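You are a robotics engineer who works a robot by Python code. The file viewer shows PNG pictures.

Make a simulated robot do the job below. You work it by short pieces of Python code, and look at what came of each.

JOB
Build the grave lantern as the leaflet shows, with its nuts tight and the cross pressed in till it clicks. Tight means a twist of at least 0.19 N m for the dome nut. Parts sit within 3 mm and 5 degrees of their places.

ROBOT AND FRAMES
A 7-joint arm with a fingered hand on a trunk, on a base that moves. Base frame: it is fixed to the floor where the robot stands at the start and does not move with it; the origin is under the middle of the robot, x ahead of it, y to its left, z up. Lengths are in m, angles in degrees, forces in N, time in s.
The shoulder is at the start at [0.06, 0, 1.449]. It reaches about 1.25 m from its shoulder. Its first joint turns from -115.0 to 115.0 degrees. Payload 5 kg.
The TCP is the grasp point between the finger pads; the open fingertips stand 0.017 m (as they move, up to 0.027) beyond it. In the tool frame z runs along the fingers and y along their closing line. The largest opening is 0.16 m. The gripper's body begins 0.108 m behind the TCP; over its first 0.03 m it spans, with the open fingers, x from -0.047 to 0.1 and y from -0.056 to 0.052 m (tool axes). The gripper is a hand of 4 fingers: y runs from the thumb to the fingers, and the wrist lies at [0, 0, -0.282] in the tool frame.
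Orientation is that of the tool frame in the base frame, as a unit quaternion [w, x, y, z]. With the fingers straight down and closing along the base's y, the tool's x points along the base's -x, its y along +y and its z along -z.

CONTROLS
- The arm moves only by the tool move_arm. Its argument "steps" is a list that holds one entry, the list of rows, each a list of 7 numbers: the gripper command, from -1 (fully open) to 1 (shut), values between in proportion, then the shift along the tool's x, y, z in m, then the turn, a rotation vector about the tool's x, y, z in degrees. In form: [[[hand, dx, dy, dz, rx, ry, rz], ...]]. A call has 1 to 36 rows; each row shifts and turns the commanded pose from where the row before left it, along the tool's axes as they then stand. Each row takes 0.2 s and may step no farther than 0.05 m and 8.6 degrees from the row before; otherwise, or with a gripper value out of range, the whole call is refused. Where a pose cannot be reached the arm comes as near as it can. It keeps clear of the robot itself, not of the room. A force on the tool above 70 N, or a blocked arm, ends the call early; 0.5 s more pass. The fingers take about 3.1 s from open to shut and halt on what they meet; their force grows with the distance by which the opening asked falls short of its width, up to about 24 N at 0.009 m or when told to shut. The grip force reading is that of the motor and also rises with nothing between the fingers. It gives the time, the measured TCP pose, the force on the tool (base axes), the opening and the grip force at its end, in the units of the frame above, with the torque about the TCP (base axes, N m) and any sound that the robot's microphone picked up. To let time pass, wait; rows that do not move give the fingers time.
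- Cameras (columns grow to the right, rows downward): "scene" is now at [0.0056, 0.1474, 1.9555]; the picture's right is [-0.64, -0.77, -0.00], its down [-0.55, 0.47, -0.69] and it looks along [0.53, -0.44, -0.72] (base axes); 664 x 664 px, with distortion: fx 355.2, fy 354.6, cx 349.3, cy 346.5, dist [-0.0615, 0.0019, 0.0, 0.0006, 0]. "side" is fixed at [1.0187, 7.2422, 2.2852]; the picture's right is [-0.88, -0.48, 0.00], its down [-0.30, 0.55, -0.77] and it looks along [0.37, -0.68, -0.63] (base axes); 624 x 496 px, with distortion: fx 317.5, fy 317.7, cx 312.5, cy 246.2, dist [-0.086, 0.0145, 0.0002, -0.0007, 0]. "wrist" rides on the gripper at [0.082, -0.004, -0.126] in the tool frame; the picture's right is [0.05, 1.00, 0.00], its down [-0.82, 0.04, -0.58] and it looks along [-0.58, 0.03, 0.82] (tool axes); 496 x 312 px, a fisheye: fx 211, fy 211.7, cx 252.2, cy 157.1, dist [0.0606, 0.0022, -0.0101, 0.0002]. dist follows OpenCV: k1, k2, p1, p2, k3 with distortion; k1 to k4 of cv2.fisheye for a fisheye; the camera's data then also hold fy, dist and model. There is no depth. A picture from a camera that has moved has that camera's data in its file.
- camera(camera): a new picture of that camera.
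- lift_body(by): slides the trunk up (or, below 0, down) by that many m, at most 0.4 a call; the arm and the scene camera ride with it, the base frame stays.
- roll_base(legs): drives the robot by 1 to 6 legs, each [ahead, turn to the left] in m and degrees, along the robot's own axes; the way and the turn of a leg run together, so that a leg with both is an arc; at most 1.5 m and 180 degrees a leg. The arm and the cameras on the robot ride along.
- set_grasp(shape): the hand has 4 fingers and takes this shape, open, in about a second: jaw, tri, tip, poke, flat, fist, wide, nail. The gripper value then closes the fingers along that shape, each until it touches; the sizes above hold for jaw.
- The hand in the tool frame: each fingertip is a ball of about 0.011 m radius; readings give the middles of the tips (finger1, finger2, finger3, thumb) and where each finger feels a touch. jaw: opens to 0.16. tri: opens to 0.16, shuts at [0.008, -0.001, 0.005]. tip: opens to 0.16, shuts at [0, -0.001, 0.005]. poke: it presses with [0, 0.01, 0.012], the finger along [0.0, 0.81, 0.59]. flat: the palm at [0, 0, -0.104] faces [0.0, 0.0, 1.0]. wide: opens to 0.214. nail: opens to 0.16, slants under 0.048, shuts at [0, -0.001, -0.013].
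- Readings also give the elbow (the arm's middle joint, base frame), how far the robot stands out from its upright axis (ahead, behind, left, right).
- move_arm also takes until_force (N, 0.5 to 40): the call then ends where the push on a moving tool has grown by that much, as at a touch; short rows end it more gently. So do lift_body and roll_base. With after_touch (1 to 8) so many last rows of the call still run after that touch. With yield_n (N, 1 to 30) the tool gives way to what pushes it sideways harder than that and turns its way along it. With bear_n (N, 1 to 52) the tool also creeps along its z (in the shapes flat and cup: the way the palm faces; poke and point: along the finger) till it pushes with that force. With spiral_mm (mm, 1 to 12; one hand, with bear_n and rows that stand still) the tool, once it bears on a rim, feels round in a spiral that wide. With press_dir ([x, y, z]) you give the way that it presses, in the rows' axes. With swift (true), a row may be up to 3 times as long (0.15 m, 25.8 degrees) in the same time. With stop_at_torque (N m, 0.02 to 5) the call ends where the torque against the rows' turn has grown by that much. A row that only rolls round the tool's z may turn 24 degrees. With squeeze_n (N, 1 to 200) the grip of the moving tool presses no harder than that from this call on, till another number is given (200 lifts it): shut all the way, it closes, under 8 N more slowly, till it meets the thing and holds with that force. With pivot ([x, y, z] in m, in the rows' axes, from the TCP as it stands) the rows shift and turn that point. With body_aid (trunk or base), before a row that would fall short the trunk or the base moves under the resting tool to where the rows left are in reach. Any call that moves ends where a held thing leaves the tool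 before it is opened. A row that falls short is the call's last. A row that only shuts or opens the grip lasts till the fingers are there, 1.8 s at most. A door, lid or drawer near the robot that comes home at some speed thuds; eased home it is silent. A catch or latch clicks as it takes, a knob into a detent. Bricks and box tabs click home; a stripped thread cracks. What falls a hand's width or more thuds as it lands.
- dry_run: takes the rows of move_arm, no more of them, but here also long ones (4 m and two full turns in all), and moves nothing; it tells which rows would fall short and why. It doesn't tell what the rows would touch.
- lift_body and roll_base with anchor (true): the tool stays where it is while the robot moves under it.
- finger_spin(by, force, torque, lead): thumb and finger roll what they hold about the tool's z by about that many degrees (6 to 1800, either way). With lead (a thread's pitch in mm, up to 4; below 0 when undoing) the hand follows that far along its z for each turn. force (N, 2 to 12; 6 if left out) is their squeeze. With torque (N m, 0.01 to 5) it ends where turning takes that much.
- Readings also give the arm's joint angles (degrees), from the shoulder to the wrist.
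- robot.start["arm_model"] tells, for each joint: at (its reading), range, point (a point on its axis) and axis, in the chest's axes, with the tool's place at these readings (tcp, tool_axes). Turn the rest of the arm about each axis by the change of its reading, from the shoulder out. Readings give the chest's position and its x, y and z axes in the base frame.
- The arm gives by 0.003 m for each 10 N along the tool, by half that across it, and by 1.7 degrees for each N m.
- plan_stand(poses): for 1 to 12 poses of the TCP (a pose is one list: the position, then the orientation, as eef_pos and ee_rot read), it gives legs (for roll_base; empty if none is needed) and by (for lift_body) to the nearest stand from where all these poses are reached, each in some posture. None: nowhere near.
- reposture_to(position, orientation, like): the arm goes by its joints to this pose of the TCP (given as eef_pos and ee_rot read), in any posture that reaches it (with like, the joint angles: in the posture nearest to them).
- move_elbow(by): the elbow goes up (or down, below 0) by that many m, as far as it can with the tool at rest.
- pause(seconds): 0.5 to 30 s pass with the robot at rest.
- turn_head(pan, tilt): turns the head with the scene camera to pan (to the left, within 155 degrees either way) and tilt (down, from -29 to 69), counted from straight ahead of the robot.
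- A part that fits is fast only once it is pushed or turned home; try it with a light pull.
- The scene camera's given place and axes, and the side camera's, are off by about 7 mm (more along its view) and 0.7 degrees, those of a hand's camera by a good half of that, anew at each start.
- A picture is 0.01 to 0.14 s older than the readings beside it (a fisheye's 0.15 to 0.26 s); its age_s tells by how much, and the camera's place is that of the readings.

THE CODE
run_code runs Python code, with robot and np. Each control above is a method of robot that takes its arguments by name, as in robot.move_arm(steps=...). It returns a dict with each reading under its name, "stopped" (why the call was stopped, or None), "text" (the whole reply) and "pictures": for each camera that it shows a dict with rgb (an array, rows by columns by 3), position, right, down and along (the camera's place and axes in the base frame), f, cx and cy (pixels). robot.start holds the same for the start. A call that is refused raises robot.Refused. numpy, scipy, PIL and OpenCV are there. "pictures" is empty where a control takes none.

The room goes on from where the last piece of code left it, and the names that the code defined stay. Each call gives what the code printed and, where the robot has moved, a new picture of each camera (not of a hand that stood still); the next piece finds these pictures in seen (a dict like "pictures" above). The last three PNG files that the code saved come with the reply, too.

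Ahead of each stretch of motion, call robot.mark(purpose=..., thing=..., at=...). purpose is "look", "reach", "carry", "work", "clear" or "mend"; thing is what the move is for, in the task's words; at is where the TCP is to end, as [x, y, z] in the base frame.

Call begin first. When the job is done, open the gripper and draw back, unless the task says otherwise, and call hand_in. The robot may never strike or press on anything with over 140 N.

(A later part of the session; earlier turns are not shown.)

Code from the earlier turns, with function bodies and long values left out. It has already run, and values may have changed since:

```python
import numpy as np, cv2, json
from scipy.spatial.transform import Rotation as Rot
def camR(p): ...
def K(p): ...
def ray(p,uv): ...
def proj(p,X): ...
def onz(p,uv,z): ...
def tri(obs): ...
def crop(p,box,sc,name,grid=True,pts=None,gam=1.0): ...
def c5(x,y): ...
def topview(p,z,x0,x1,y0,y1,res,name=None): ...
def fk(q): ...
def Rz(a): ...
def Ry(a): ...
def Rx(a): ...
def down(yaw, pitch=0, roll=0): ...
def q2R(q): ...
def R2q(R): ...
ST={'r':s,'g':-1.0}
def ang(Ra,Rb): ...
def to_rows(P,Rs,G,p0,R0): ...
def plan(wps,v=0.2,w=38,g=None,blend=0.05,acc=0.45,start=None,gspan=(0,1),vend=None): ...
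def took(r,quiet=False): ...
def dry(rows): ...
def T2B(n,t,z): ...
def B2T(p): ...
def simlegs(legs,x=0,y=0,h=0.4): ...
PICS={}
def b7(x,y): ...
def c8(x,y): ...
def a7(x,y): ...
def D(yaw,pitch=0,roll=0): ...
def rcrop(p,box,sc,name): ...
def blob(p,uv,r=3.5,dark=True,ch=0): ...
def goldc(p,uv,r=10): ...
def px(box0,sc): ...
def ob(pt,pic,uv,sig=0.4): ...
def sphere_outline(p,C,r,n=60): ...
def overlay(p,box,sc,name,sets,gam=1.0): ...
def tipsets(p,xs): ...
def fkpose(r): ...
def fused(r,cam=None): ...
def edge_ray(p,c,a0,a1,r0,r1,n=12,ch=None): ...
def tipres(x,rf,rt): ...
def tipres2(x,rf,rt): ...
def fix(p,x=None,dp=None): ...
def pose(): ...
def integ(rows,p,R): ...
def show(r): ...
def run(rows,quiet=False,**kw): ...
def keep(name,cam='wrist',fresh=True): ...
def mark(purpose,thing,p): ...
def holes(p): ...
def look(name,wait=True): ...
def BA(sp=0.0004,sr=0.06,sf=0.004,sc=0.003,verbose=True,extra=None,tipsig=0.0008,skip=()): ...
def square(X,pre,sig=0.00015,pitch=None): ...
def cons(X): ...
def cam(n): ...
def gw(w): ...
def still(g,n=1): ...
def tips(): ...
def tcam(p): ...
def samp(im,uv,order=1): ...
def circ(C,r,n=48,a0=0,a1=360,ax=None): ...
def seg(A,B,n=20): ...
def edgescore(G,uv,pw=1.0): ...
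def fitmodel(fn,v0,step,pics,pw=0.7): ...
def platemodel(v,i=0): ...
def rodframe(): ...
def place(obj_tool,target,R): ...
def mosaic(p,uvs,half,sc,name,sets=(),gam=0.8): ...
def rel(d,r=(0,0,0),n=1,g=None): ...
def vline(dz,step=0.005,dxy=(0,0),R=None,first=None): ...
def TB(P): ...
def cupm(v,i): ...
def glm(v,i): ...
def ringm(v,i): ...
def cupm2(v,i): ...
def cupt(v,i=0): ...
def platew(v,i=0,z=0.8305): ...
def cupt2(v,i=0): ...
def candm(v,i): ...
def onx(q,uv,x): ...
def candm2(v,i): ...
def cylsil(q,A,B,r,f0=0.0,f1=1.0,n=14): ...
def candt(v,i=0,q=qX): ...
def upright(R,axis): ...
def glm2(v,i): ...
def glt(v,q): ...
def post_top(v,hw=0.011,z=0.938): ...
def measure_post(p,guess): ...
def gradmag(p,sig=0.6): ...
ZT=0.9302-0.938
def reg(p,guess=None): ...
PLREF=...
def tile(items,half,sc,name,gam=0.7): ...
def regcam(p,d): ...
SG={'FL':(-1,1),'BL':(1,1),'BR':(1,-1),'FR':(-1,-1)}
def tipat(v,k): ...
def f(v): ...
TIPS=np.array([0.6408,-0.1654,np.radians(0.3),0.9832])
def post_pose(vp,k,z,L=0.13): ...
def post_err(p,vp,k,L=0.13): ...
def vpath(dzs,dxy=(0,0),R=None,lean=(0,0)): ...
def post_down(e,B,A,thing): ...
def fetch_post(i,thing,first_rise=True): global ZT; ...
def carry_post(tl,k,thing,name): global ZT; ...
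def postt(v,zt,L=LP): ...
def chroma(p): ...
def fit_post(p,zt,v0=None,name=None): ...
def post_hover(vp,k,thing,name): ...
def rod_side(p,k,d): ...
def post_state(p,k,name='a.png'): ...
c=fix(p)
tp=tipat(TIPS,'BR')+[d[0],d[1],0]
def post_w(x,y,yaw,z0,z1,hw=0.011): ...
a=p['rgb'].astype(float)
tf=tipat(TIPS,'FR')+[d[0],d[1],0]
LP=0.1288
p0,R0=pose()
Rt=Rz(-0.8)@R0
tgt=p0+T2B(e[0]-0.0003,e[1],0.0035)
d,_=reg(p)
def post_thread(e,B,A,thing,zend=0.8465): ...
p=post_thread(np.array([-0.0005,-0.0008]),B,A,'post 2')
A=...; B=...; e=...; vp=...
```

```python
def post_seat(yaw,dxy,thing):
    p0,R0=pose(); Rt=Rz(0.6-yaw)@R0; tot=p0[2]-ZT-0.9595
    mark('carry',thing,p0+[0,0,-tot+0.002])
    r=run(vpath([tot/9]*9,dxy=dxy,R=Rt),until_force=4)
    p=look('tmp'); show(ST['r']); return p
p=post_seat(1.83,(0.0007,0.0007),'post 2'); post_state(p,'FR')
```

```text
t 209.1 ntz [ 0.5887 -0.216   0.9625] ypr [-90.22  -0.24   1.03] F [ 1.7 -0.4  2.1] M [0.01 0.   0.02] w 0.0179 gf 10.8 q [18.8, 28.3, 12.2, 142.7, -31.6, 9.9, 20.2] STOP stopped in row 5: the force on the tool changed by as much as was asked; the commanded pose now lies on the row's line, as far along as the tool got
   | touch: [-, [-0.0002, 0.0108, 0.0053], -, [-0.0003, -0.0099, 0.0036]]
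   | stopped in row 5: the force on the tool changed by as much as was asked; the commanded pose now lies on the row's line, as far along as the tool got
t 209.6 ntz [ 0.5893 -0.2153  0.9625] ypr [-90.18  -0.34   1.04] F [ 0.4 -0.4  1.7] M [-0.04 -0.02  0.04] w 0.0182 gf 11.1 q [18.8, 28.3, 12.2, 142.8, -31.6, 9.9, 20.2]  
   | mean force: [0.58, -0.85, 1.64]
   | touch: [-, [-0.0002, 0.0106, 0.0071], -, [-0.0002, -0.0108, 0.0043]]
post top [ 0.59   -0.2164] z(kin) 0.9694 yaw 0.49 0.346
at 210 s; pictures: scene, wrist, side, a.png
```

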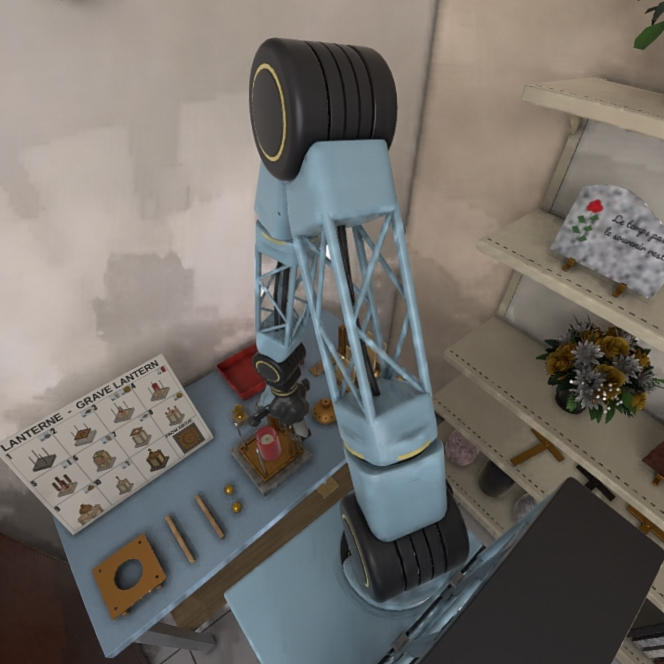

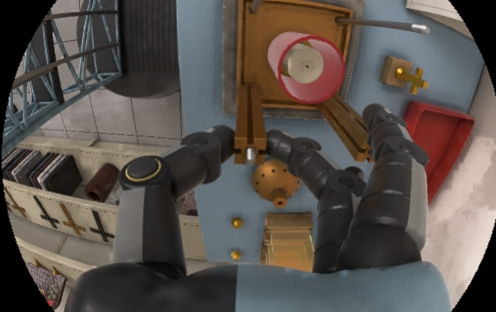

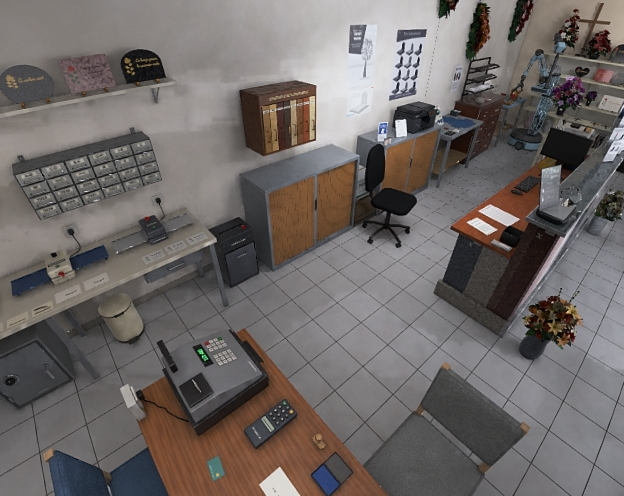

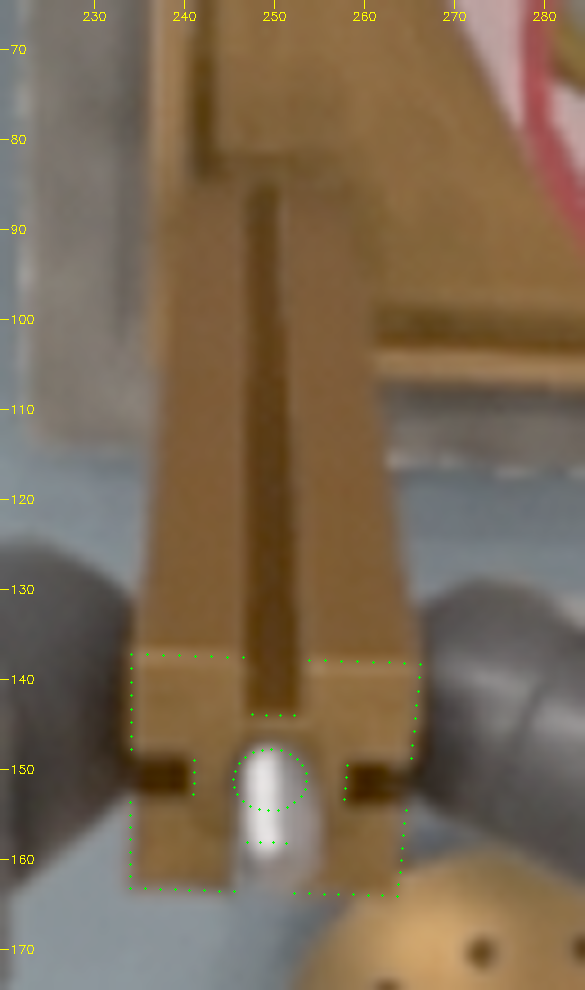

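```python
def post_ease(k,thing,tw=1.5):
    sn,st=(1 if k[0]=='F' else -1),(1 if k[1]=='R' else -1); g=ST['g']
    p0,R0=pose(); mark('work',thing,p0+[0,0,-0.006])
    a=0.0005; b=0.5
    rows=[[g,st*a,sn*a,0,-sn*b,st*b,0],[g,st*a*.6,sn*a,0,-sn*b,st*b,0],[g,0,0,0,0,0,tw/2],[g,0,0,0,0,0,tw/2],[g,0,0,0,0,0,-tw/2],[g,0,0,0,0,0,-tw/2],[g,0,0,0,0,0,-tw/2],[g,0,0,0,0,0,-tw/2],[g,0,0,0,0,0,tw/2],[g,0,0,0,0,0,tw/2]]
    r=run(rows,bear_n=2); p=look('tmp'); return p
p=post_ease('FR','post 2'); post_state(p,'FR')
```

```text
t 212.1 ntz [ 0.5918 -0.2145  0.9614] ypr [-90.14  -1.26   2.34] F [ 0.1 -1.4 -1.3] M [-0.02  0.    0.  ] w 0.0182 gf 10.6 q [19.8, 28.4, 12.5, 143.3, -31.6, 8.0, 19.5]  
   | touch: [-, [0.0004, 0.0107, 0.0064], -, [0.0003, -0.0112, 0.0043]]
post top [ 0.5921 -0.2153] z(kin) 0.9684 yaw 0.31 0.304
at 213 s; pictures: scene, wrist, side, a.png
```

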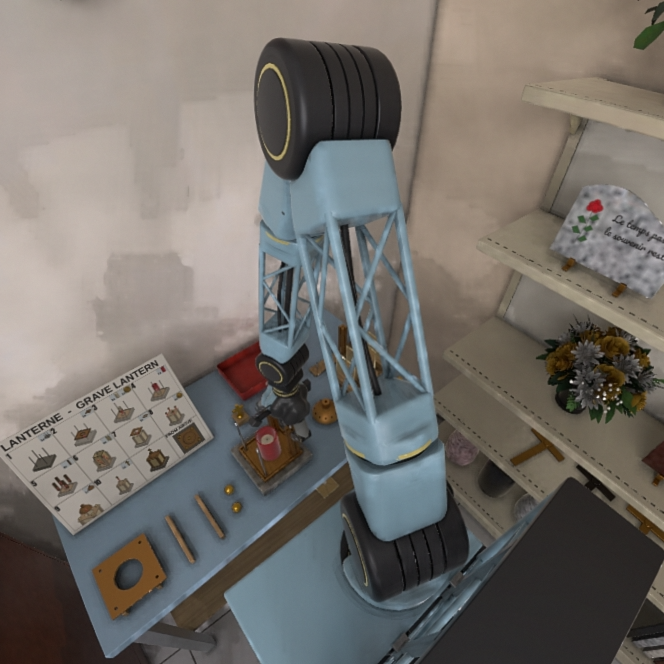

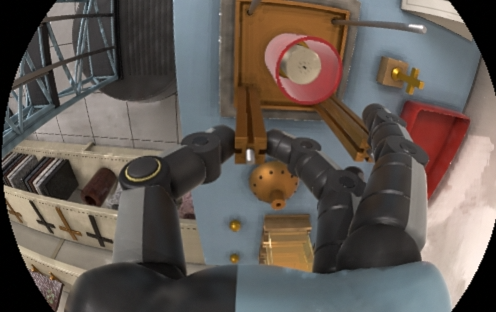

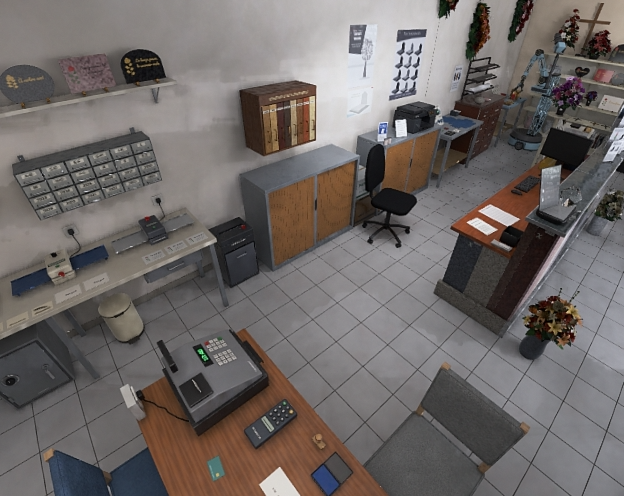

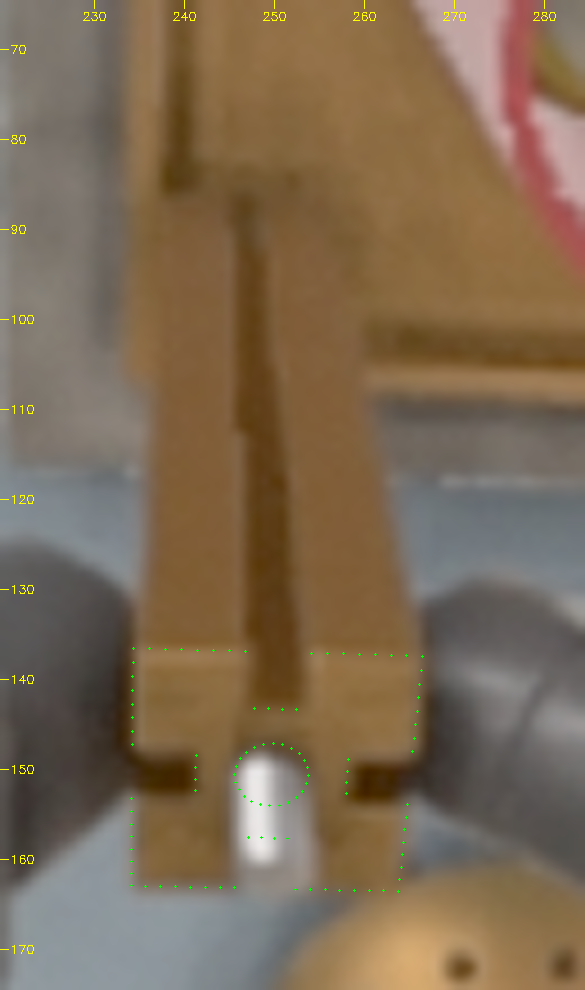

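```python
p0,R0=pose(); mark('carry','post 2',p0+[0,0,-0.006])
r=run(vpath([0.0015]*6,dxy=(-0.0003,-0.0003)),until_force=4)
p=look('tmp'); show(ST['r']); post_state(p,'FR')
```

```text
t 214.4 ntz [ 0.5907 -0.2147  0.9572] ypr [-90.04  -1.08   2.21] F [-0.2 -0.9  0. ] M [ 0.01 -0.01 -0.01] w 0.0184 gf 10.8 q [18.6, 29.2, 11.1, 143.3, -32.0, 7.0, 19.8] STOP stopped in row 6: the force on the tool changed by as much as was asked; the commanded pose now lies on the row's line, as far along as the tool got
   | touch: [-, [0.0004, 0.011, 0.0058], -, [-0.0001, -0.011, 0.0042]]
   | stopped in row 6: the force on the tool changed by as much as was asked; the commanded pose now lies on the row's line, as far along as the tool got
t 214.9 ntz [ 0.5907 -0.2144  0.9566] ypr [-90.03  -1.16   2.25] F [-0.9 -0.1  0.2] M [-0.02  0.02 -0.02] w 0.0184 gf 11.1 q [18.6, 29.2, 11.1, 143.3, -32.0, 7.0, 19.8]  
   | mean force: [-0.19, -0.42, 0.71]
   | touch: [-, [0.0002, 0.0111, 0.0059], -, [0.0006, -0.0108, 0.0043]]
post top [ 0.5919 -0.2153] z(kin) 0.9635 yaw 0.47 0.312
at 215 s; pictures: scene, wrist, side, a.png
```

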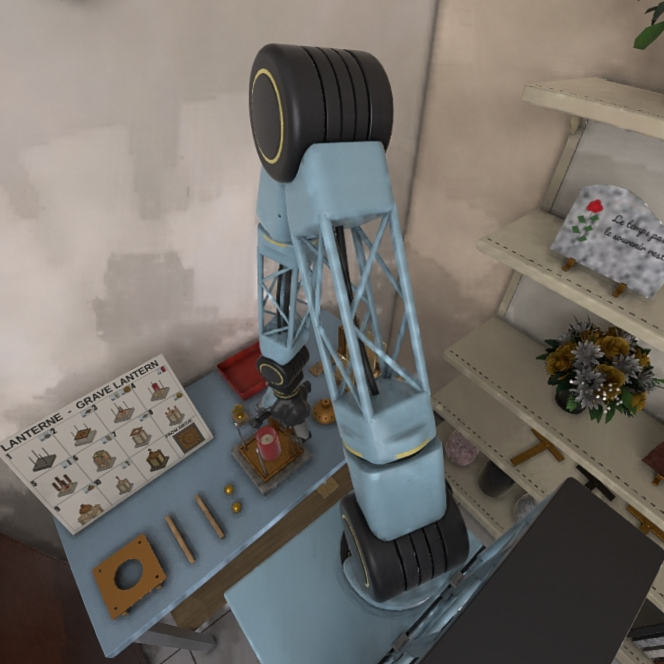

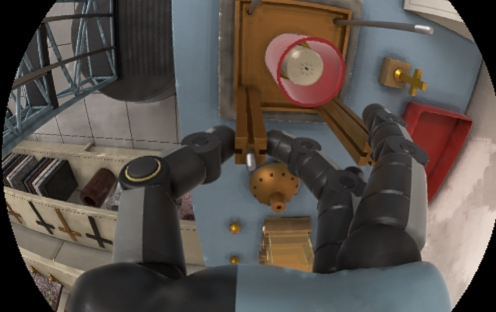

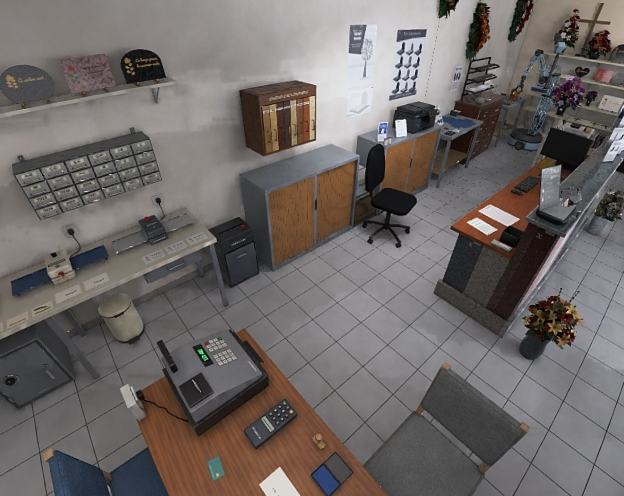

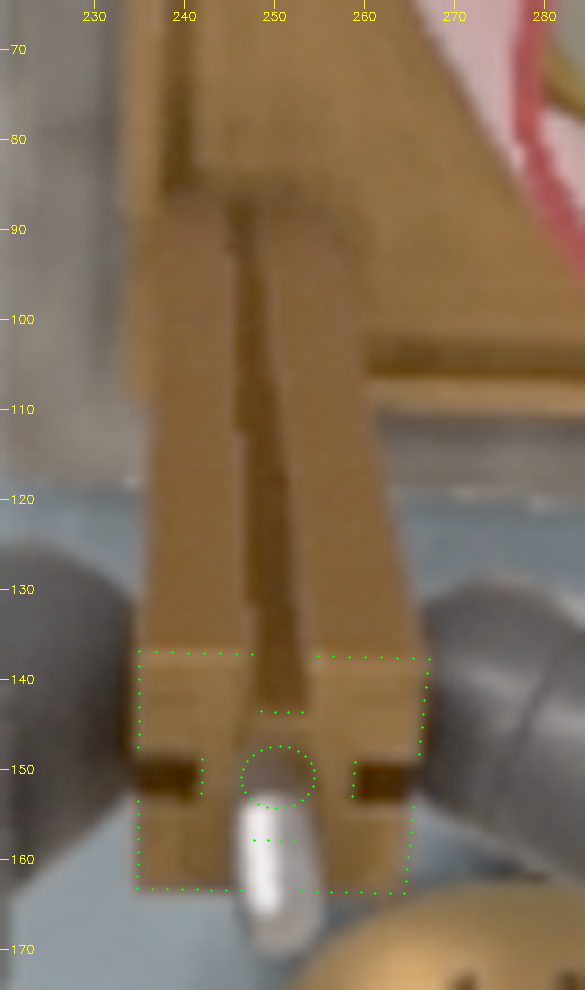

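```python
p0,R0=pose(); mark('clear','post 2',p0)
run(still(gw(0.042)))
tl=fetch_post(2,'post 3')
```

```text
t 216.6 ntz [ 0.5907 -0.2144  0.9568] ypr [-90.09  -1.23   2.25] F [-0.9  0.2  0.2] M [-0.02 -0.01  0.  ] w 0.0417 gf 0.1 q [18.6, 29.2, 11.1, 143.3, -32.0, 7.0, 19.8]  
   | mean force: [-0.16, -0.23, 0.55]
t 220.4 ntz [ 0.8071 -0.5953  0.9662] ypr [-89.82  -0.13  -0.15] F [-1.1 -0.6 -0.2] M [0.01 0.01 0.  ] w 0.042 gf 0.0 q [49.3, 52.7, 24.0, 87.1, -26.6, 46.1, -18.2]  
post [ 0.8069 -0.5945  0.938 ] [ 0.8069 -0.5944] 0.42 0.292
t 222.2 ntz [ 0.8096 -0.5936  0.9304] ypr [-89.8   -0.08  -0.12] F [ 0.1 -0.3  0.2] M [ 0.02  0.01 -0.02] w 0.042 gf 0.1 q [48.2, 55.4, 22.6, 86.7, -27.3, 43.6, -17.6]  
post [ 0.8077 -0.5948  0.938 ] [ 0.8078 -0.5948] 0.48 0.31
tool [-0.001  -0.0014 -0.0072]
at 223 s; pictures: scene, wrist, side
```

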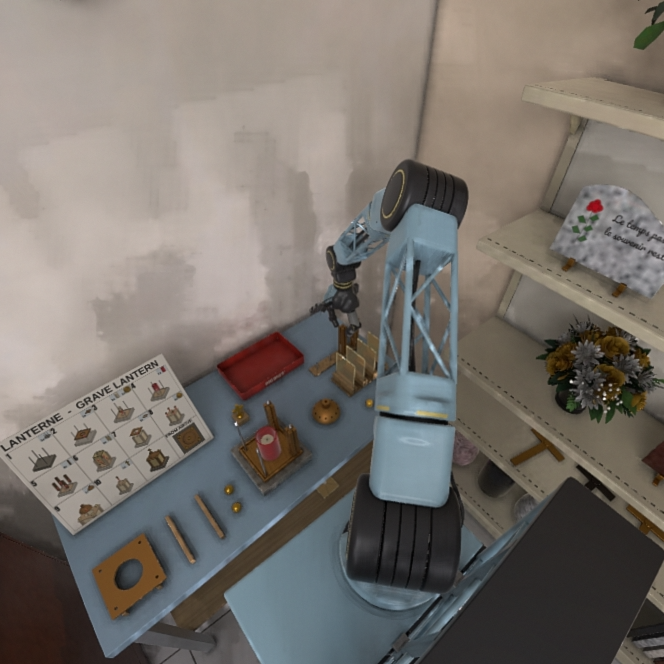

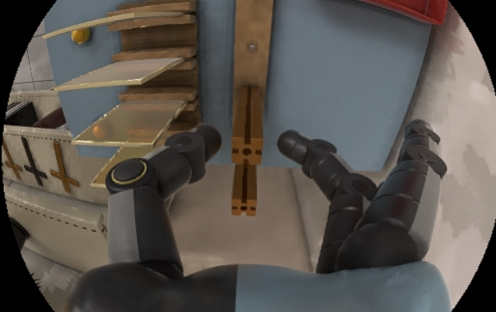

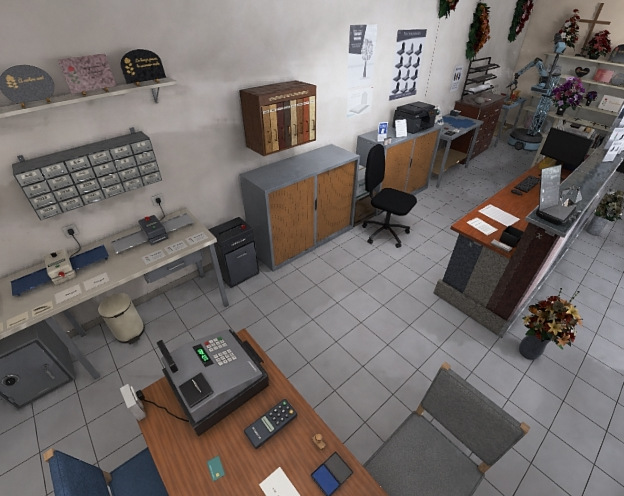

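```python
PICS['P3']=PICS['tmp']
vp,sc=carry_post(tl,'BL','post 3','Wo')
e,B,A=post_err(PICS['Wo'],vp,'BL',LP)
```

```text
t 224.4 ntz [ 0.8083 -0.5949  0.9302] ypr [-89.84  -0.1   -0.09] F [-0.4 -0.  -0.9] M [ 0.01 -0.02 -0.02] w 0.0192 gf 11.1 q [48.4, 55.5, 22.6, 86.7, -27.3, 43.5, -17.7]  
   | touch: [-, [0.0004, 0.0107, 0.0054], -, [-0.0001, -0.0101, 0.0033]]
t 229.1 ntz [ 0.6889 -0.1139  1.1195] ypr [-89.81   0.05   0.02] F [-0.6  0.5 -2.1] M [ 0.02 -0.    0.01] w 0.0183 gf 11.0 q [25.4, 18.2, 36.3, 127.3, -17.2, 39.1, 19.8]  
   | touch: [-, [-0.0004, 0.0115, 0.0068], -, [0.0001, -0.0116, 0.0038]]
post in hand: top [-0.13  0.73] bottom [-0.54 -1.95] yaw 0.06 hw 11.4 sc 0.291
reg [-0.07  1.22] 0.24 bottom [ 0.6866 -0.1146  0.9982] err mm [3.82 0.66] lean mm [2.62 0.44]
at 230 s; pictures: scene, wrist, side, a.png
```

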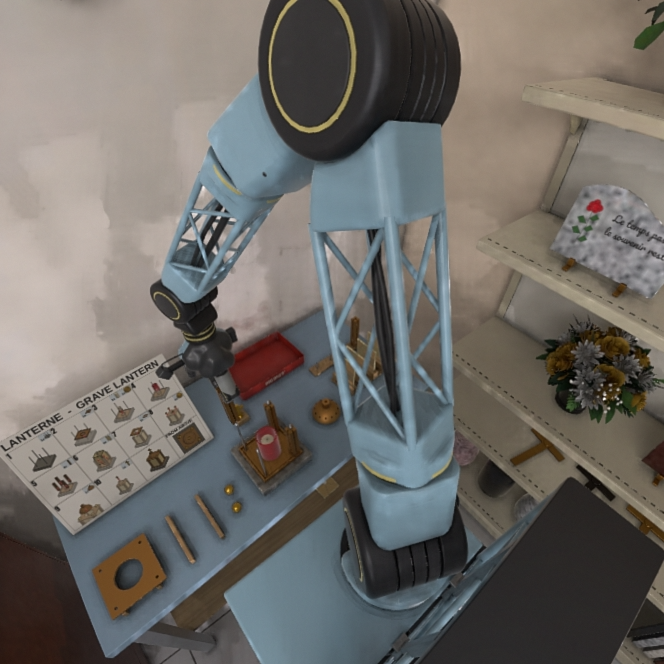

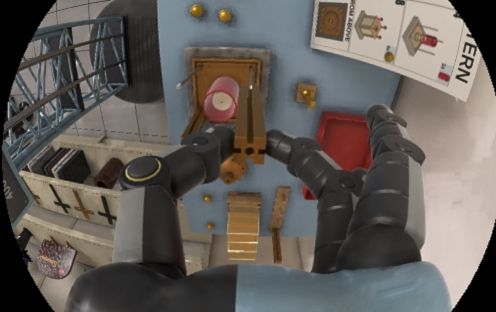

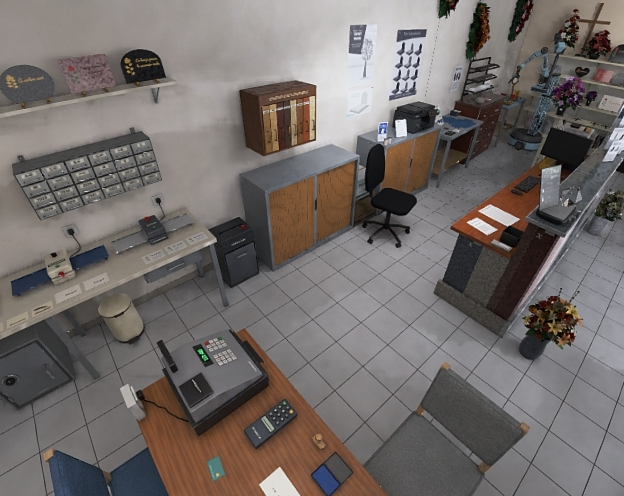

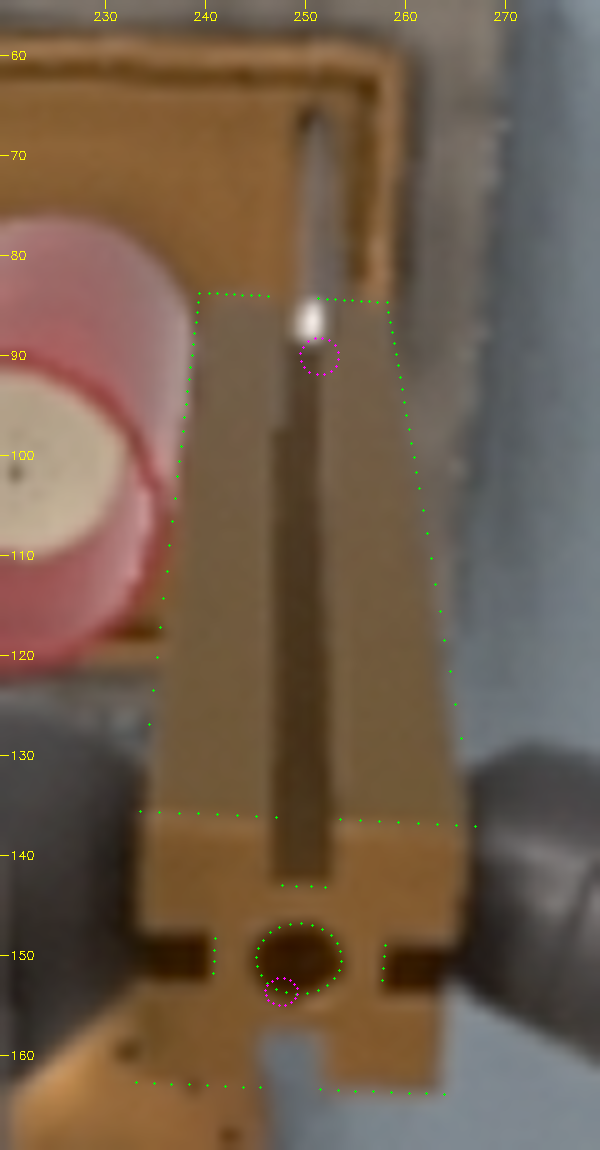

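```python
def postt2(v,zt,hw=0.01103,g=0.0021):
    x,y,xb,yb,yaw=v[:5]; A=np.array([x,y,zt]); B=np.array([xb,yb,zt+LP]); ax=(B-A)/np.linalg.norm(B-A)
    R=Rot.align_vectors([ax],[[0,0,1]])[0].as_matrix()@Rz(np.degrees(yaw))
    P=lambda f,a,b:A+f*(B-A)+R@np.array([a,b,0])
    return [circ(A,0.003,24,ax=R),seg(P(0,-hw,-hw),P(0,-hw,-g),8),seg(P(0,-hw,g),P(0,-hw,hw),8),
      seg(P(0,0.006,-0.0015),P(0,0.006,0.0015),4),seg(P(0,-0.0015,0.006),P(0,0.0015,0.006),4),seg(P(0,-0.0015,-0.006),P(0,0.0015,-0.006),4),
      seg(P(0,g,0.007),P(0,g,0.0095),4),seg(P(0,-g,0.007),P(0,-g,0.0095),4),seg(P(0,g,-0.007),P(0,g,-0.0095),4),seg(P(0,-g,-0.007),P(0,-g,-0.0095),4),
      seg(P(.8,hw,-g),P(.3,hw,-g),16),seg(P(.8,hw,g),P(.3,hw,g),16),seg(P(.3,hw,-g),P(.03,hw,-g),16),seg(P(.3,hw,g),P(.03,hw,g),16),
      seg(P(1,0.006,-0.001),P(1,0.006,0.001),4)]
def fit_post2(p,zt,v0,name=None):
    q=tcam(p); v,sc=fitmodel(lambda v,i:postt2(v,zt),v0[:5],[.0003,.0003,.0005,.0005,.015],[q])
    print('post2 in hand: top',(v[:2]*1e3).round(2),'bottom',(v[2:4]*1e3).round(2),'yaw',np.degrees(v[4]).round(2),'sc',round(sc,3))
    v=np.r_[v,0.01103]
    if name: overlay(p,(220,55,280,170),10,name,[np.vstack([proj(q,l) for l in postt2(v,zt)]),np.vstack([proj(q,l) for l in postt(v,zt)[5:9]]),np.vstack([proj(fix(p),circ(TB(tipat(TIPS,k)),.0025,16)) for k in SG])],gam=0.8)
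    return v,sc
va,_=fit_post(PICS['Wn2'],-0.0068); fit_post2(PICS['Wn2'],-0.0068,va,'b.png')
v2,_=fit_post2(PICS['Wo'],ZT,vp,'a.png')
p=PICS['Wo']; d,_=reg(p); c=fix(p)
overlay(p,(170,40,280,150),9,'c.png',[np.vstack([proj(c,l) for l in platew([PLREF[0]+d[0],PLREF[1]+d[1],PLREF[2],PLREF[3]])[2:]]),np.vstack([proj(c,circ(TB(tipat(TIPS,k)+[d[0],d[1],0]),.0018,16)) for k in SG])],gam=0.8)
```

```text
post in hand: top [-0.85  0.97] bottom [-0.68 -2.25] yaw 0.8 hw 11.04 sc 0.408
post2 in hand: top [-0.96  0.86] bottom [-1.33 -2.29] yaw -0.0 sc 0.417
post2 in hand: top [-0.61  0.56] bottom [-1.1  -0.39] yaw -0.46 sc 0.424
at 230 s; pictures: b.png, a.png, c.png
```

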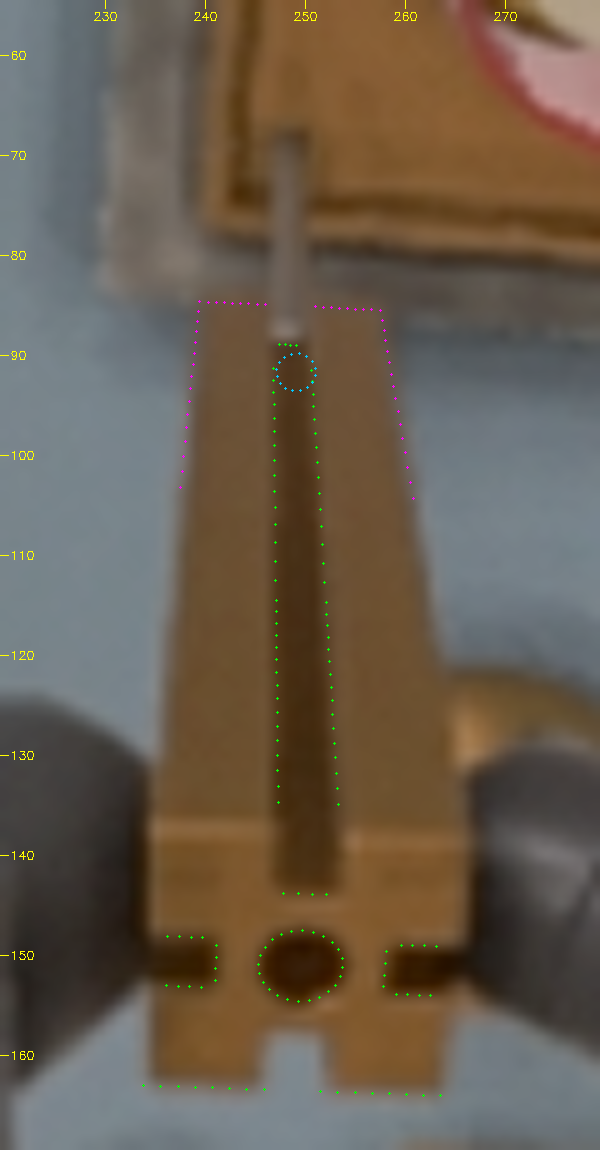

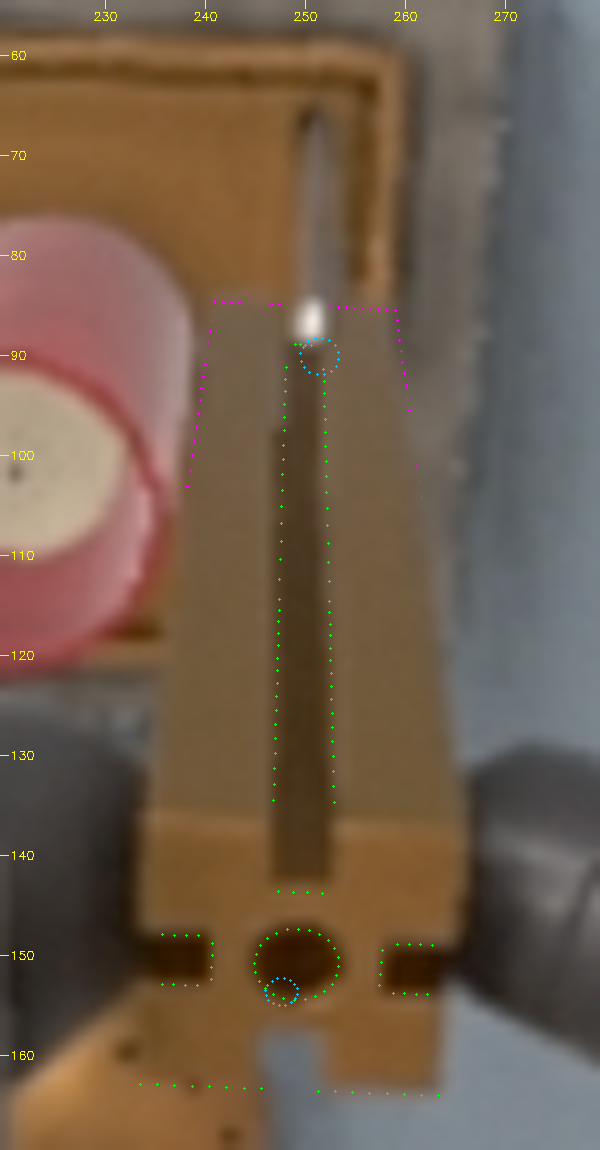

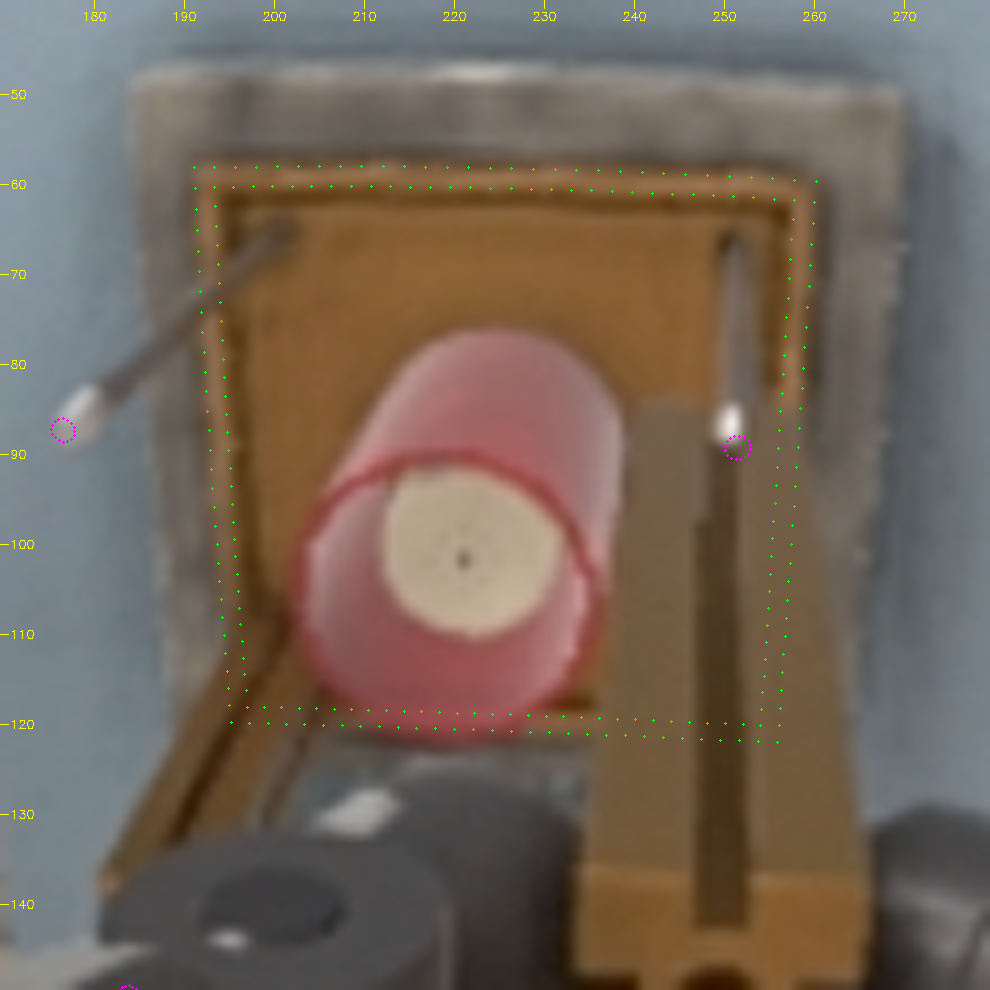

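```python
vp=np.array([-0.00055,0.0006,-0.0005,-0.0014,0.002,0.01103])
vq,e,B,A=post_hover(vp,'BL','post 3','Wo')
p=PICS['Wo2']; v2,_=fit_post2(p,ZT,vp,'b.png'); post_err(p,v2,'BL',LP); post_err(p,vp,'BL',LP); d,_=reg(p); rod_side(p,'BL',d); c=fix(p)
overlay(p,(170,40,280,150),9,'c.png',[np.vstack([proj(c,l) for l in platew([PLREF[0]+d[0],PLREF[1]+d[1],PLREF[2],PLREF[3]])[2:]]),np.vstack([proj(c,circ(TB(tipat(TIPS,k)+[d[0],d[1],0]),.0018,16)) for k in SG])],gam=0.8)
```

```text
t 230.8 ntz [ 0.6901 -0.1136  1.1084] ypr [-89.23   0.16   0.98] F [-0.4  0.3 -1.5] M [ 0.   -0.01  0.01] w 0.0183 gf 10.4 q [24.2, 18.9, 35.3, 128.2, -19.1, 36.7, 21.1]  
   | touch: [-, [0.0002, 0.0108, 0.0064], -, [0.0003, -0.0109, 0.0039]]
post in hand: top [-0.06  0.71] bottom [-0.43 -1.67] yaw 1.32 hw 11.07 sc 0.296
reg [0.1  0.15] 0.24 bottom [ 0.6909 -0.1149  0.9874] err mm [-0.23 -0.1 ] lean mm [-0.12  1.1 ]
post2 in hand: top [-0.61  0.64] bottom [-1.23 -1.97] yaw 0.02 sc 0.406
reg [0.1  0.15] 0.24 bottom [ 0.6906 -0.1157  0.9874] err mm [0.07 0.71] lean mm [0.11 1.36]
reg [0.1  0.15] 0.24 bottom [ 0.6911 -0.115   0.9874] err mm [-0.5  -0.03] lean mm [-0.5   0.68]
rod side offset mm [-0.12  3.08] 0.237
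at 231 s; pictures: scene, wrist, side, a.png, b.png, c.png
```

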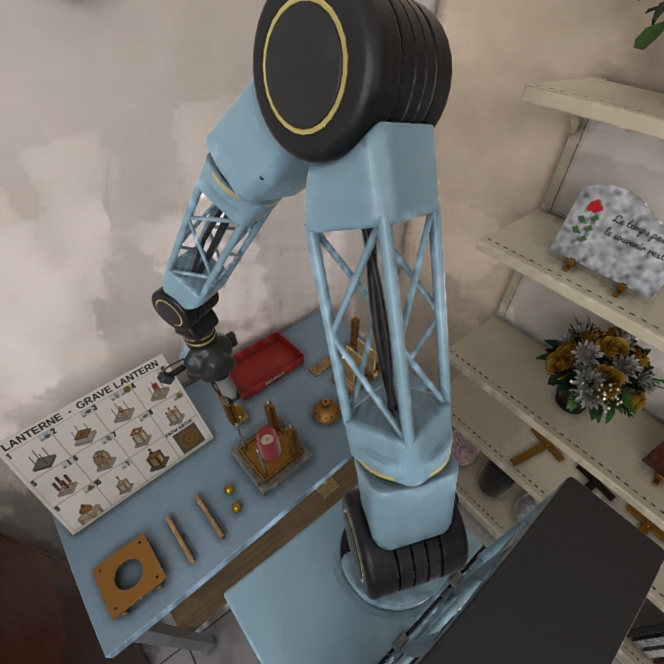

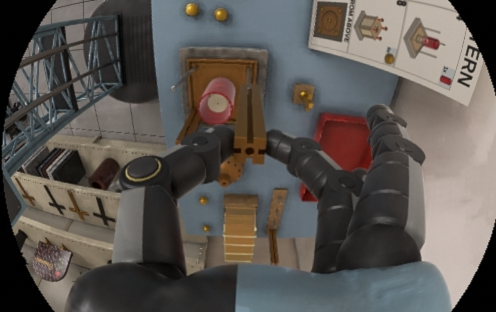

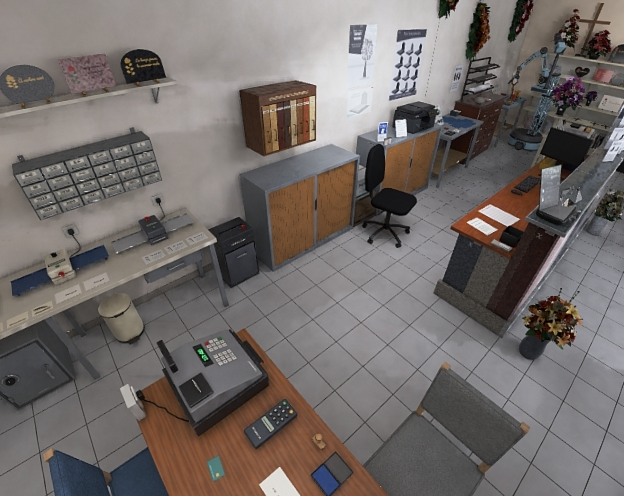

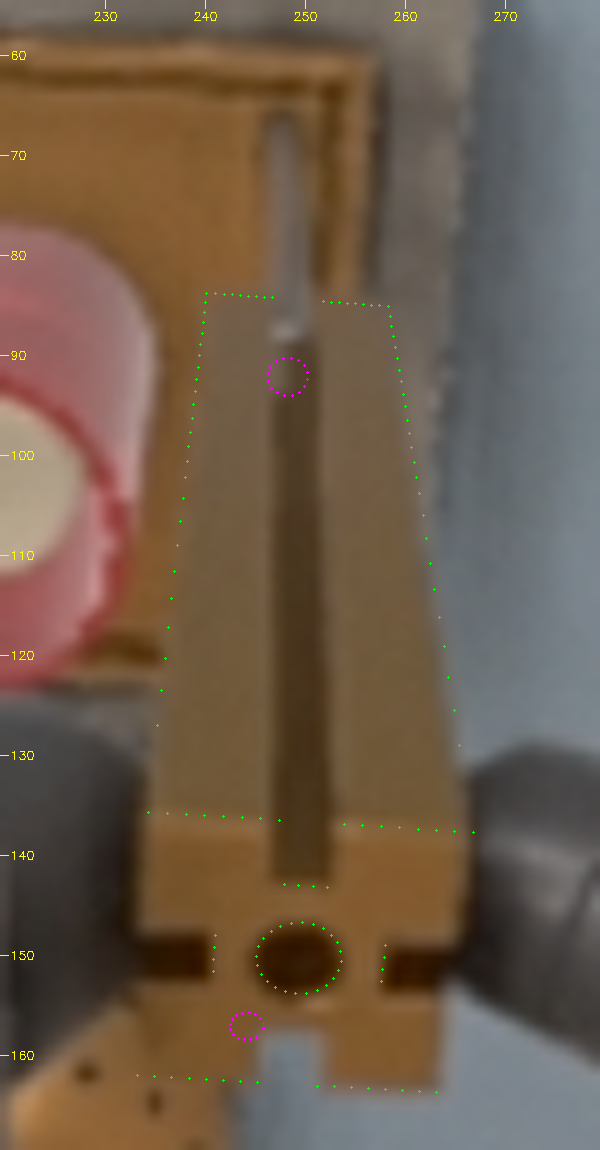

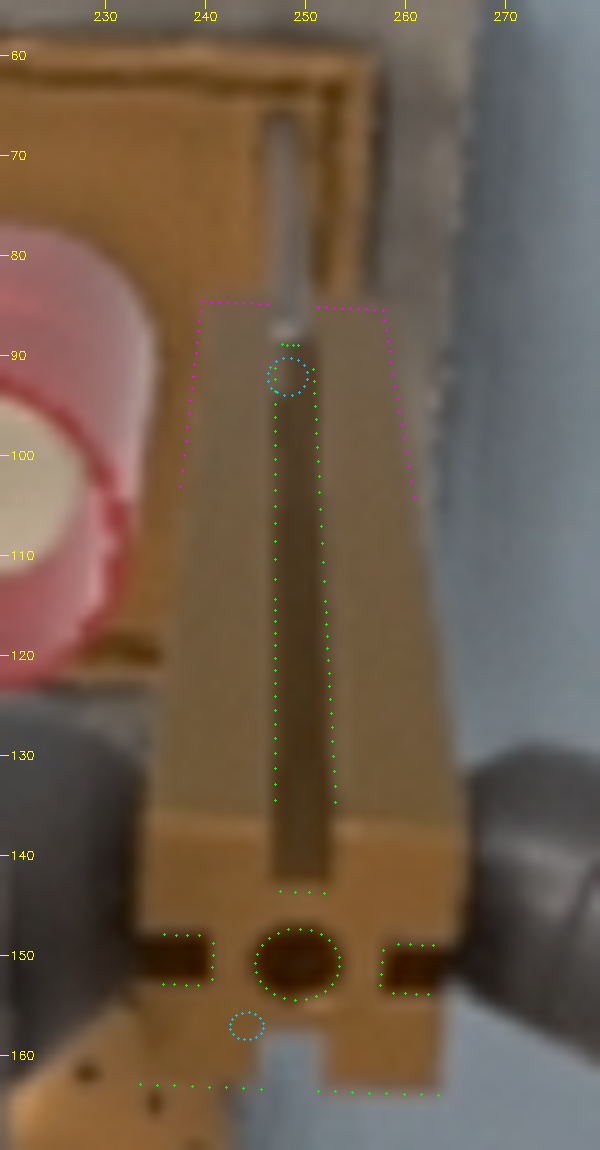

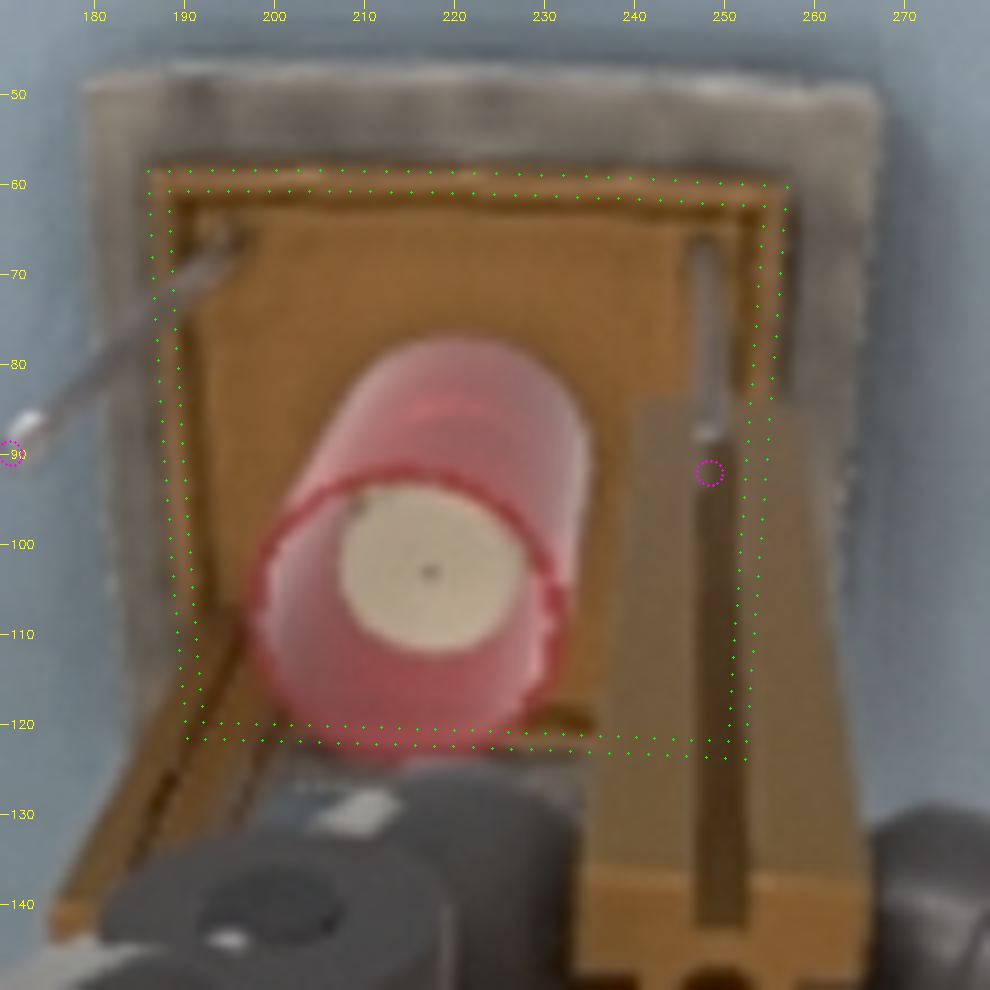

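```python
vp=vq
p=post_thread(np.array([-0.00035,-0.00035]),B,A,'post 3')
if p['tp'][2]<1.0: yw=post_state(p,'BL')
else: vp,sc=fit_post(p,ZT,vp,'a.png'); e,B,A=post_err(p,vp,'BL',LP)
```

```text
t 238.8 ntz [ 0.6897 -0.115   0.9677] ypr [-89.15   0.33   1.11] F [ 1.1 -0.4 -2. ] M [ 0.02 -0.04  0.  ] w 0.0181 gf 10.5 q [11.6, 33.2, 21.0, 130.3, -34.9, 20.7, 35.3]  
   | touch: [-, [-0.0005, 0.0117, 0.0056], -, [0.0002, -0.01, 0.004]]
t 239.3 ntz [ 0.6895 -0.1152  0.9677] ypr [-89.18   0.32   1.14] F [ 1.   0.2 -2.1] M [0.03 0.02 0.  ] w 0.0181 gf 11.1 q [11.6, 33.2, 20.9, 130.3, -35.0, 20.6, 35.4]  
   | mean force: [1.64, -0.11, -1.56]
   | touch: [-, [-0.0006, 0.0122, 0.0059], -, [-0.0003, -0.0102, 0.0039]]
post top [ 0.6906 -0.1153] z(kin) 0.9749 yaw 1.29 0.29
at 239 s; pictures: scene, wrist, side, a.png
```

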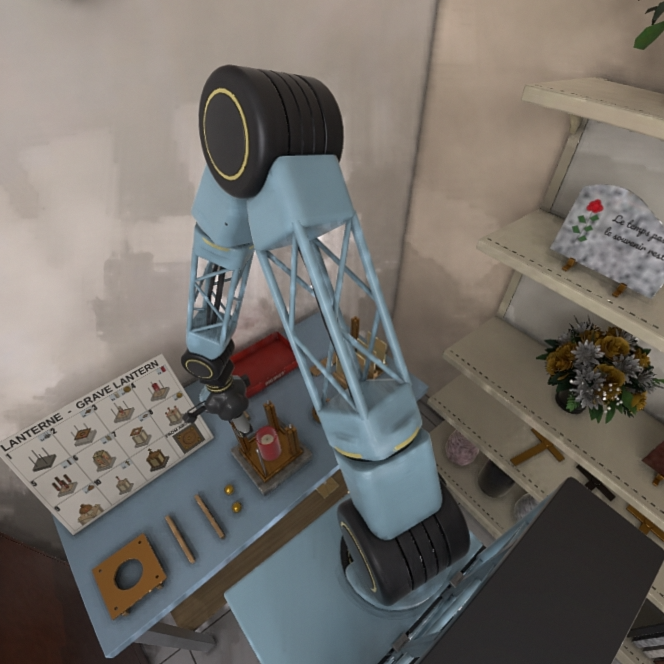

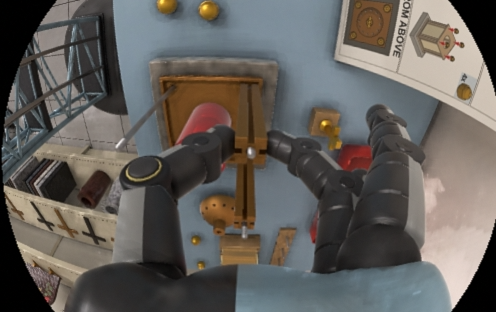

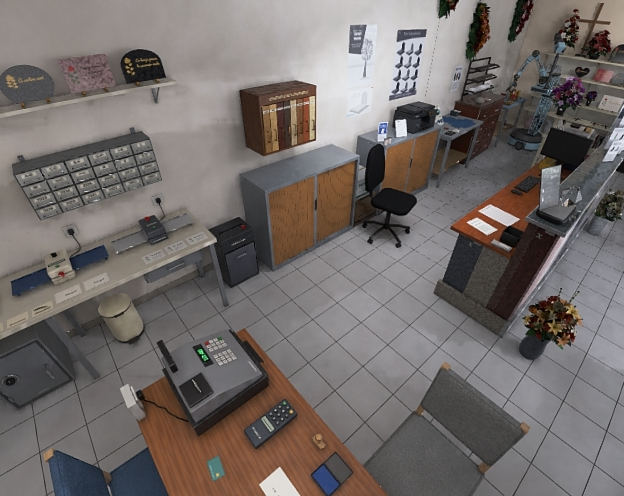

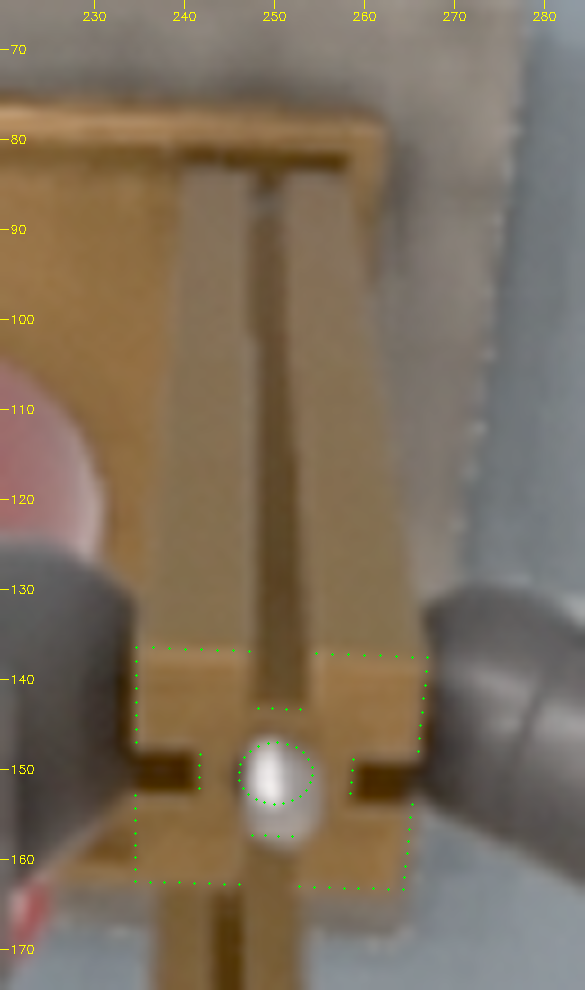

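```python
def post_seat(yaw,k,dxy,thing,b=0.8):
    sn,st=(1 if k[0]=='F' else -1),(1 if k[1]=='R' else -1)
    p0,R0=pose(); Rt=Rz(0.6-yaw)@R0@Rot.from_rotvec(np.radians([-sn*b,st*b,0])).as_matrix(); tot=p0[2]-ZT-0.9605
    mark('carry',thing,p0+[0,0,-tot+0.002])
    r=run(vpath([0.0008,0.0012]+[(tot-0.002)/8]*8,dxy=dxy,R=Rt),until_force=4)
    p=look('tmp'); show(ST['r']); return p
p=post_seat(1.29,'BL',(0.0002,-0.0004),'post 3'); post_state(p,'BL')
```

```text
t 242.0 ntz [ 0.6902 -0.1151  0.9548] ypr [-89.7    1.11   0.42] F [ 0.3 -0.2  1.7] M [-0.02  0.02 -0.02] w 0.0181 gf 10.9 q [9.4, 34.7, 19.0, 129.6, -35.7, 20.4, 37.0] STOP stopped in row 10: the force on the tool changed by as much as was asked; the commanded pose now lies on the row's line, as far along as the tool got
   | touch: [-, [-0.001, 0.0103, 0.0059], -, [-0.0001, -0.0111, 0.0039]]
   | stopped in row 10: the force on the tool changed by as much as was asked; the commanded pose now lies on the row's line, as far along as the tool got
t 242.5 ntz [ 0.6901 -0.1149  0.955 ] ypr [-89.71   1.07   0.43] F [ 0.2 -0.5  1.8] M [-0.02 -0.01  0.  ] w 0.0181 gf 11.0 q [9.4, 34.7, 19.0, 129.6, -35.7, 20.4, 37.0]  
   | mean force: [0.02, -0.16, 0.57]
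   | touch: [-, [-0.0008, 0.0104, 0.0053], -, [-0.0003, -0.011, 0.0034]]
post top [ 0.6908 -0.1153] z(kin) 0.9622 yaw -0.14 0.274
at 242 s; pictures: scene, wrist, side, a.png
```

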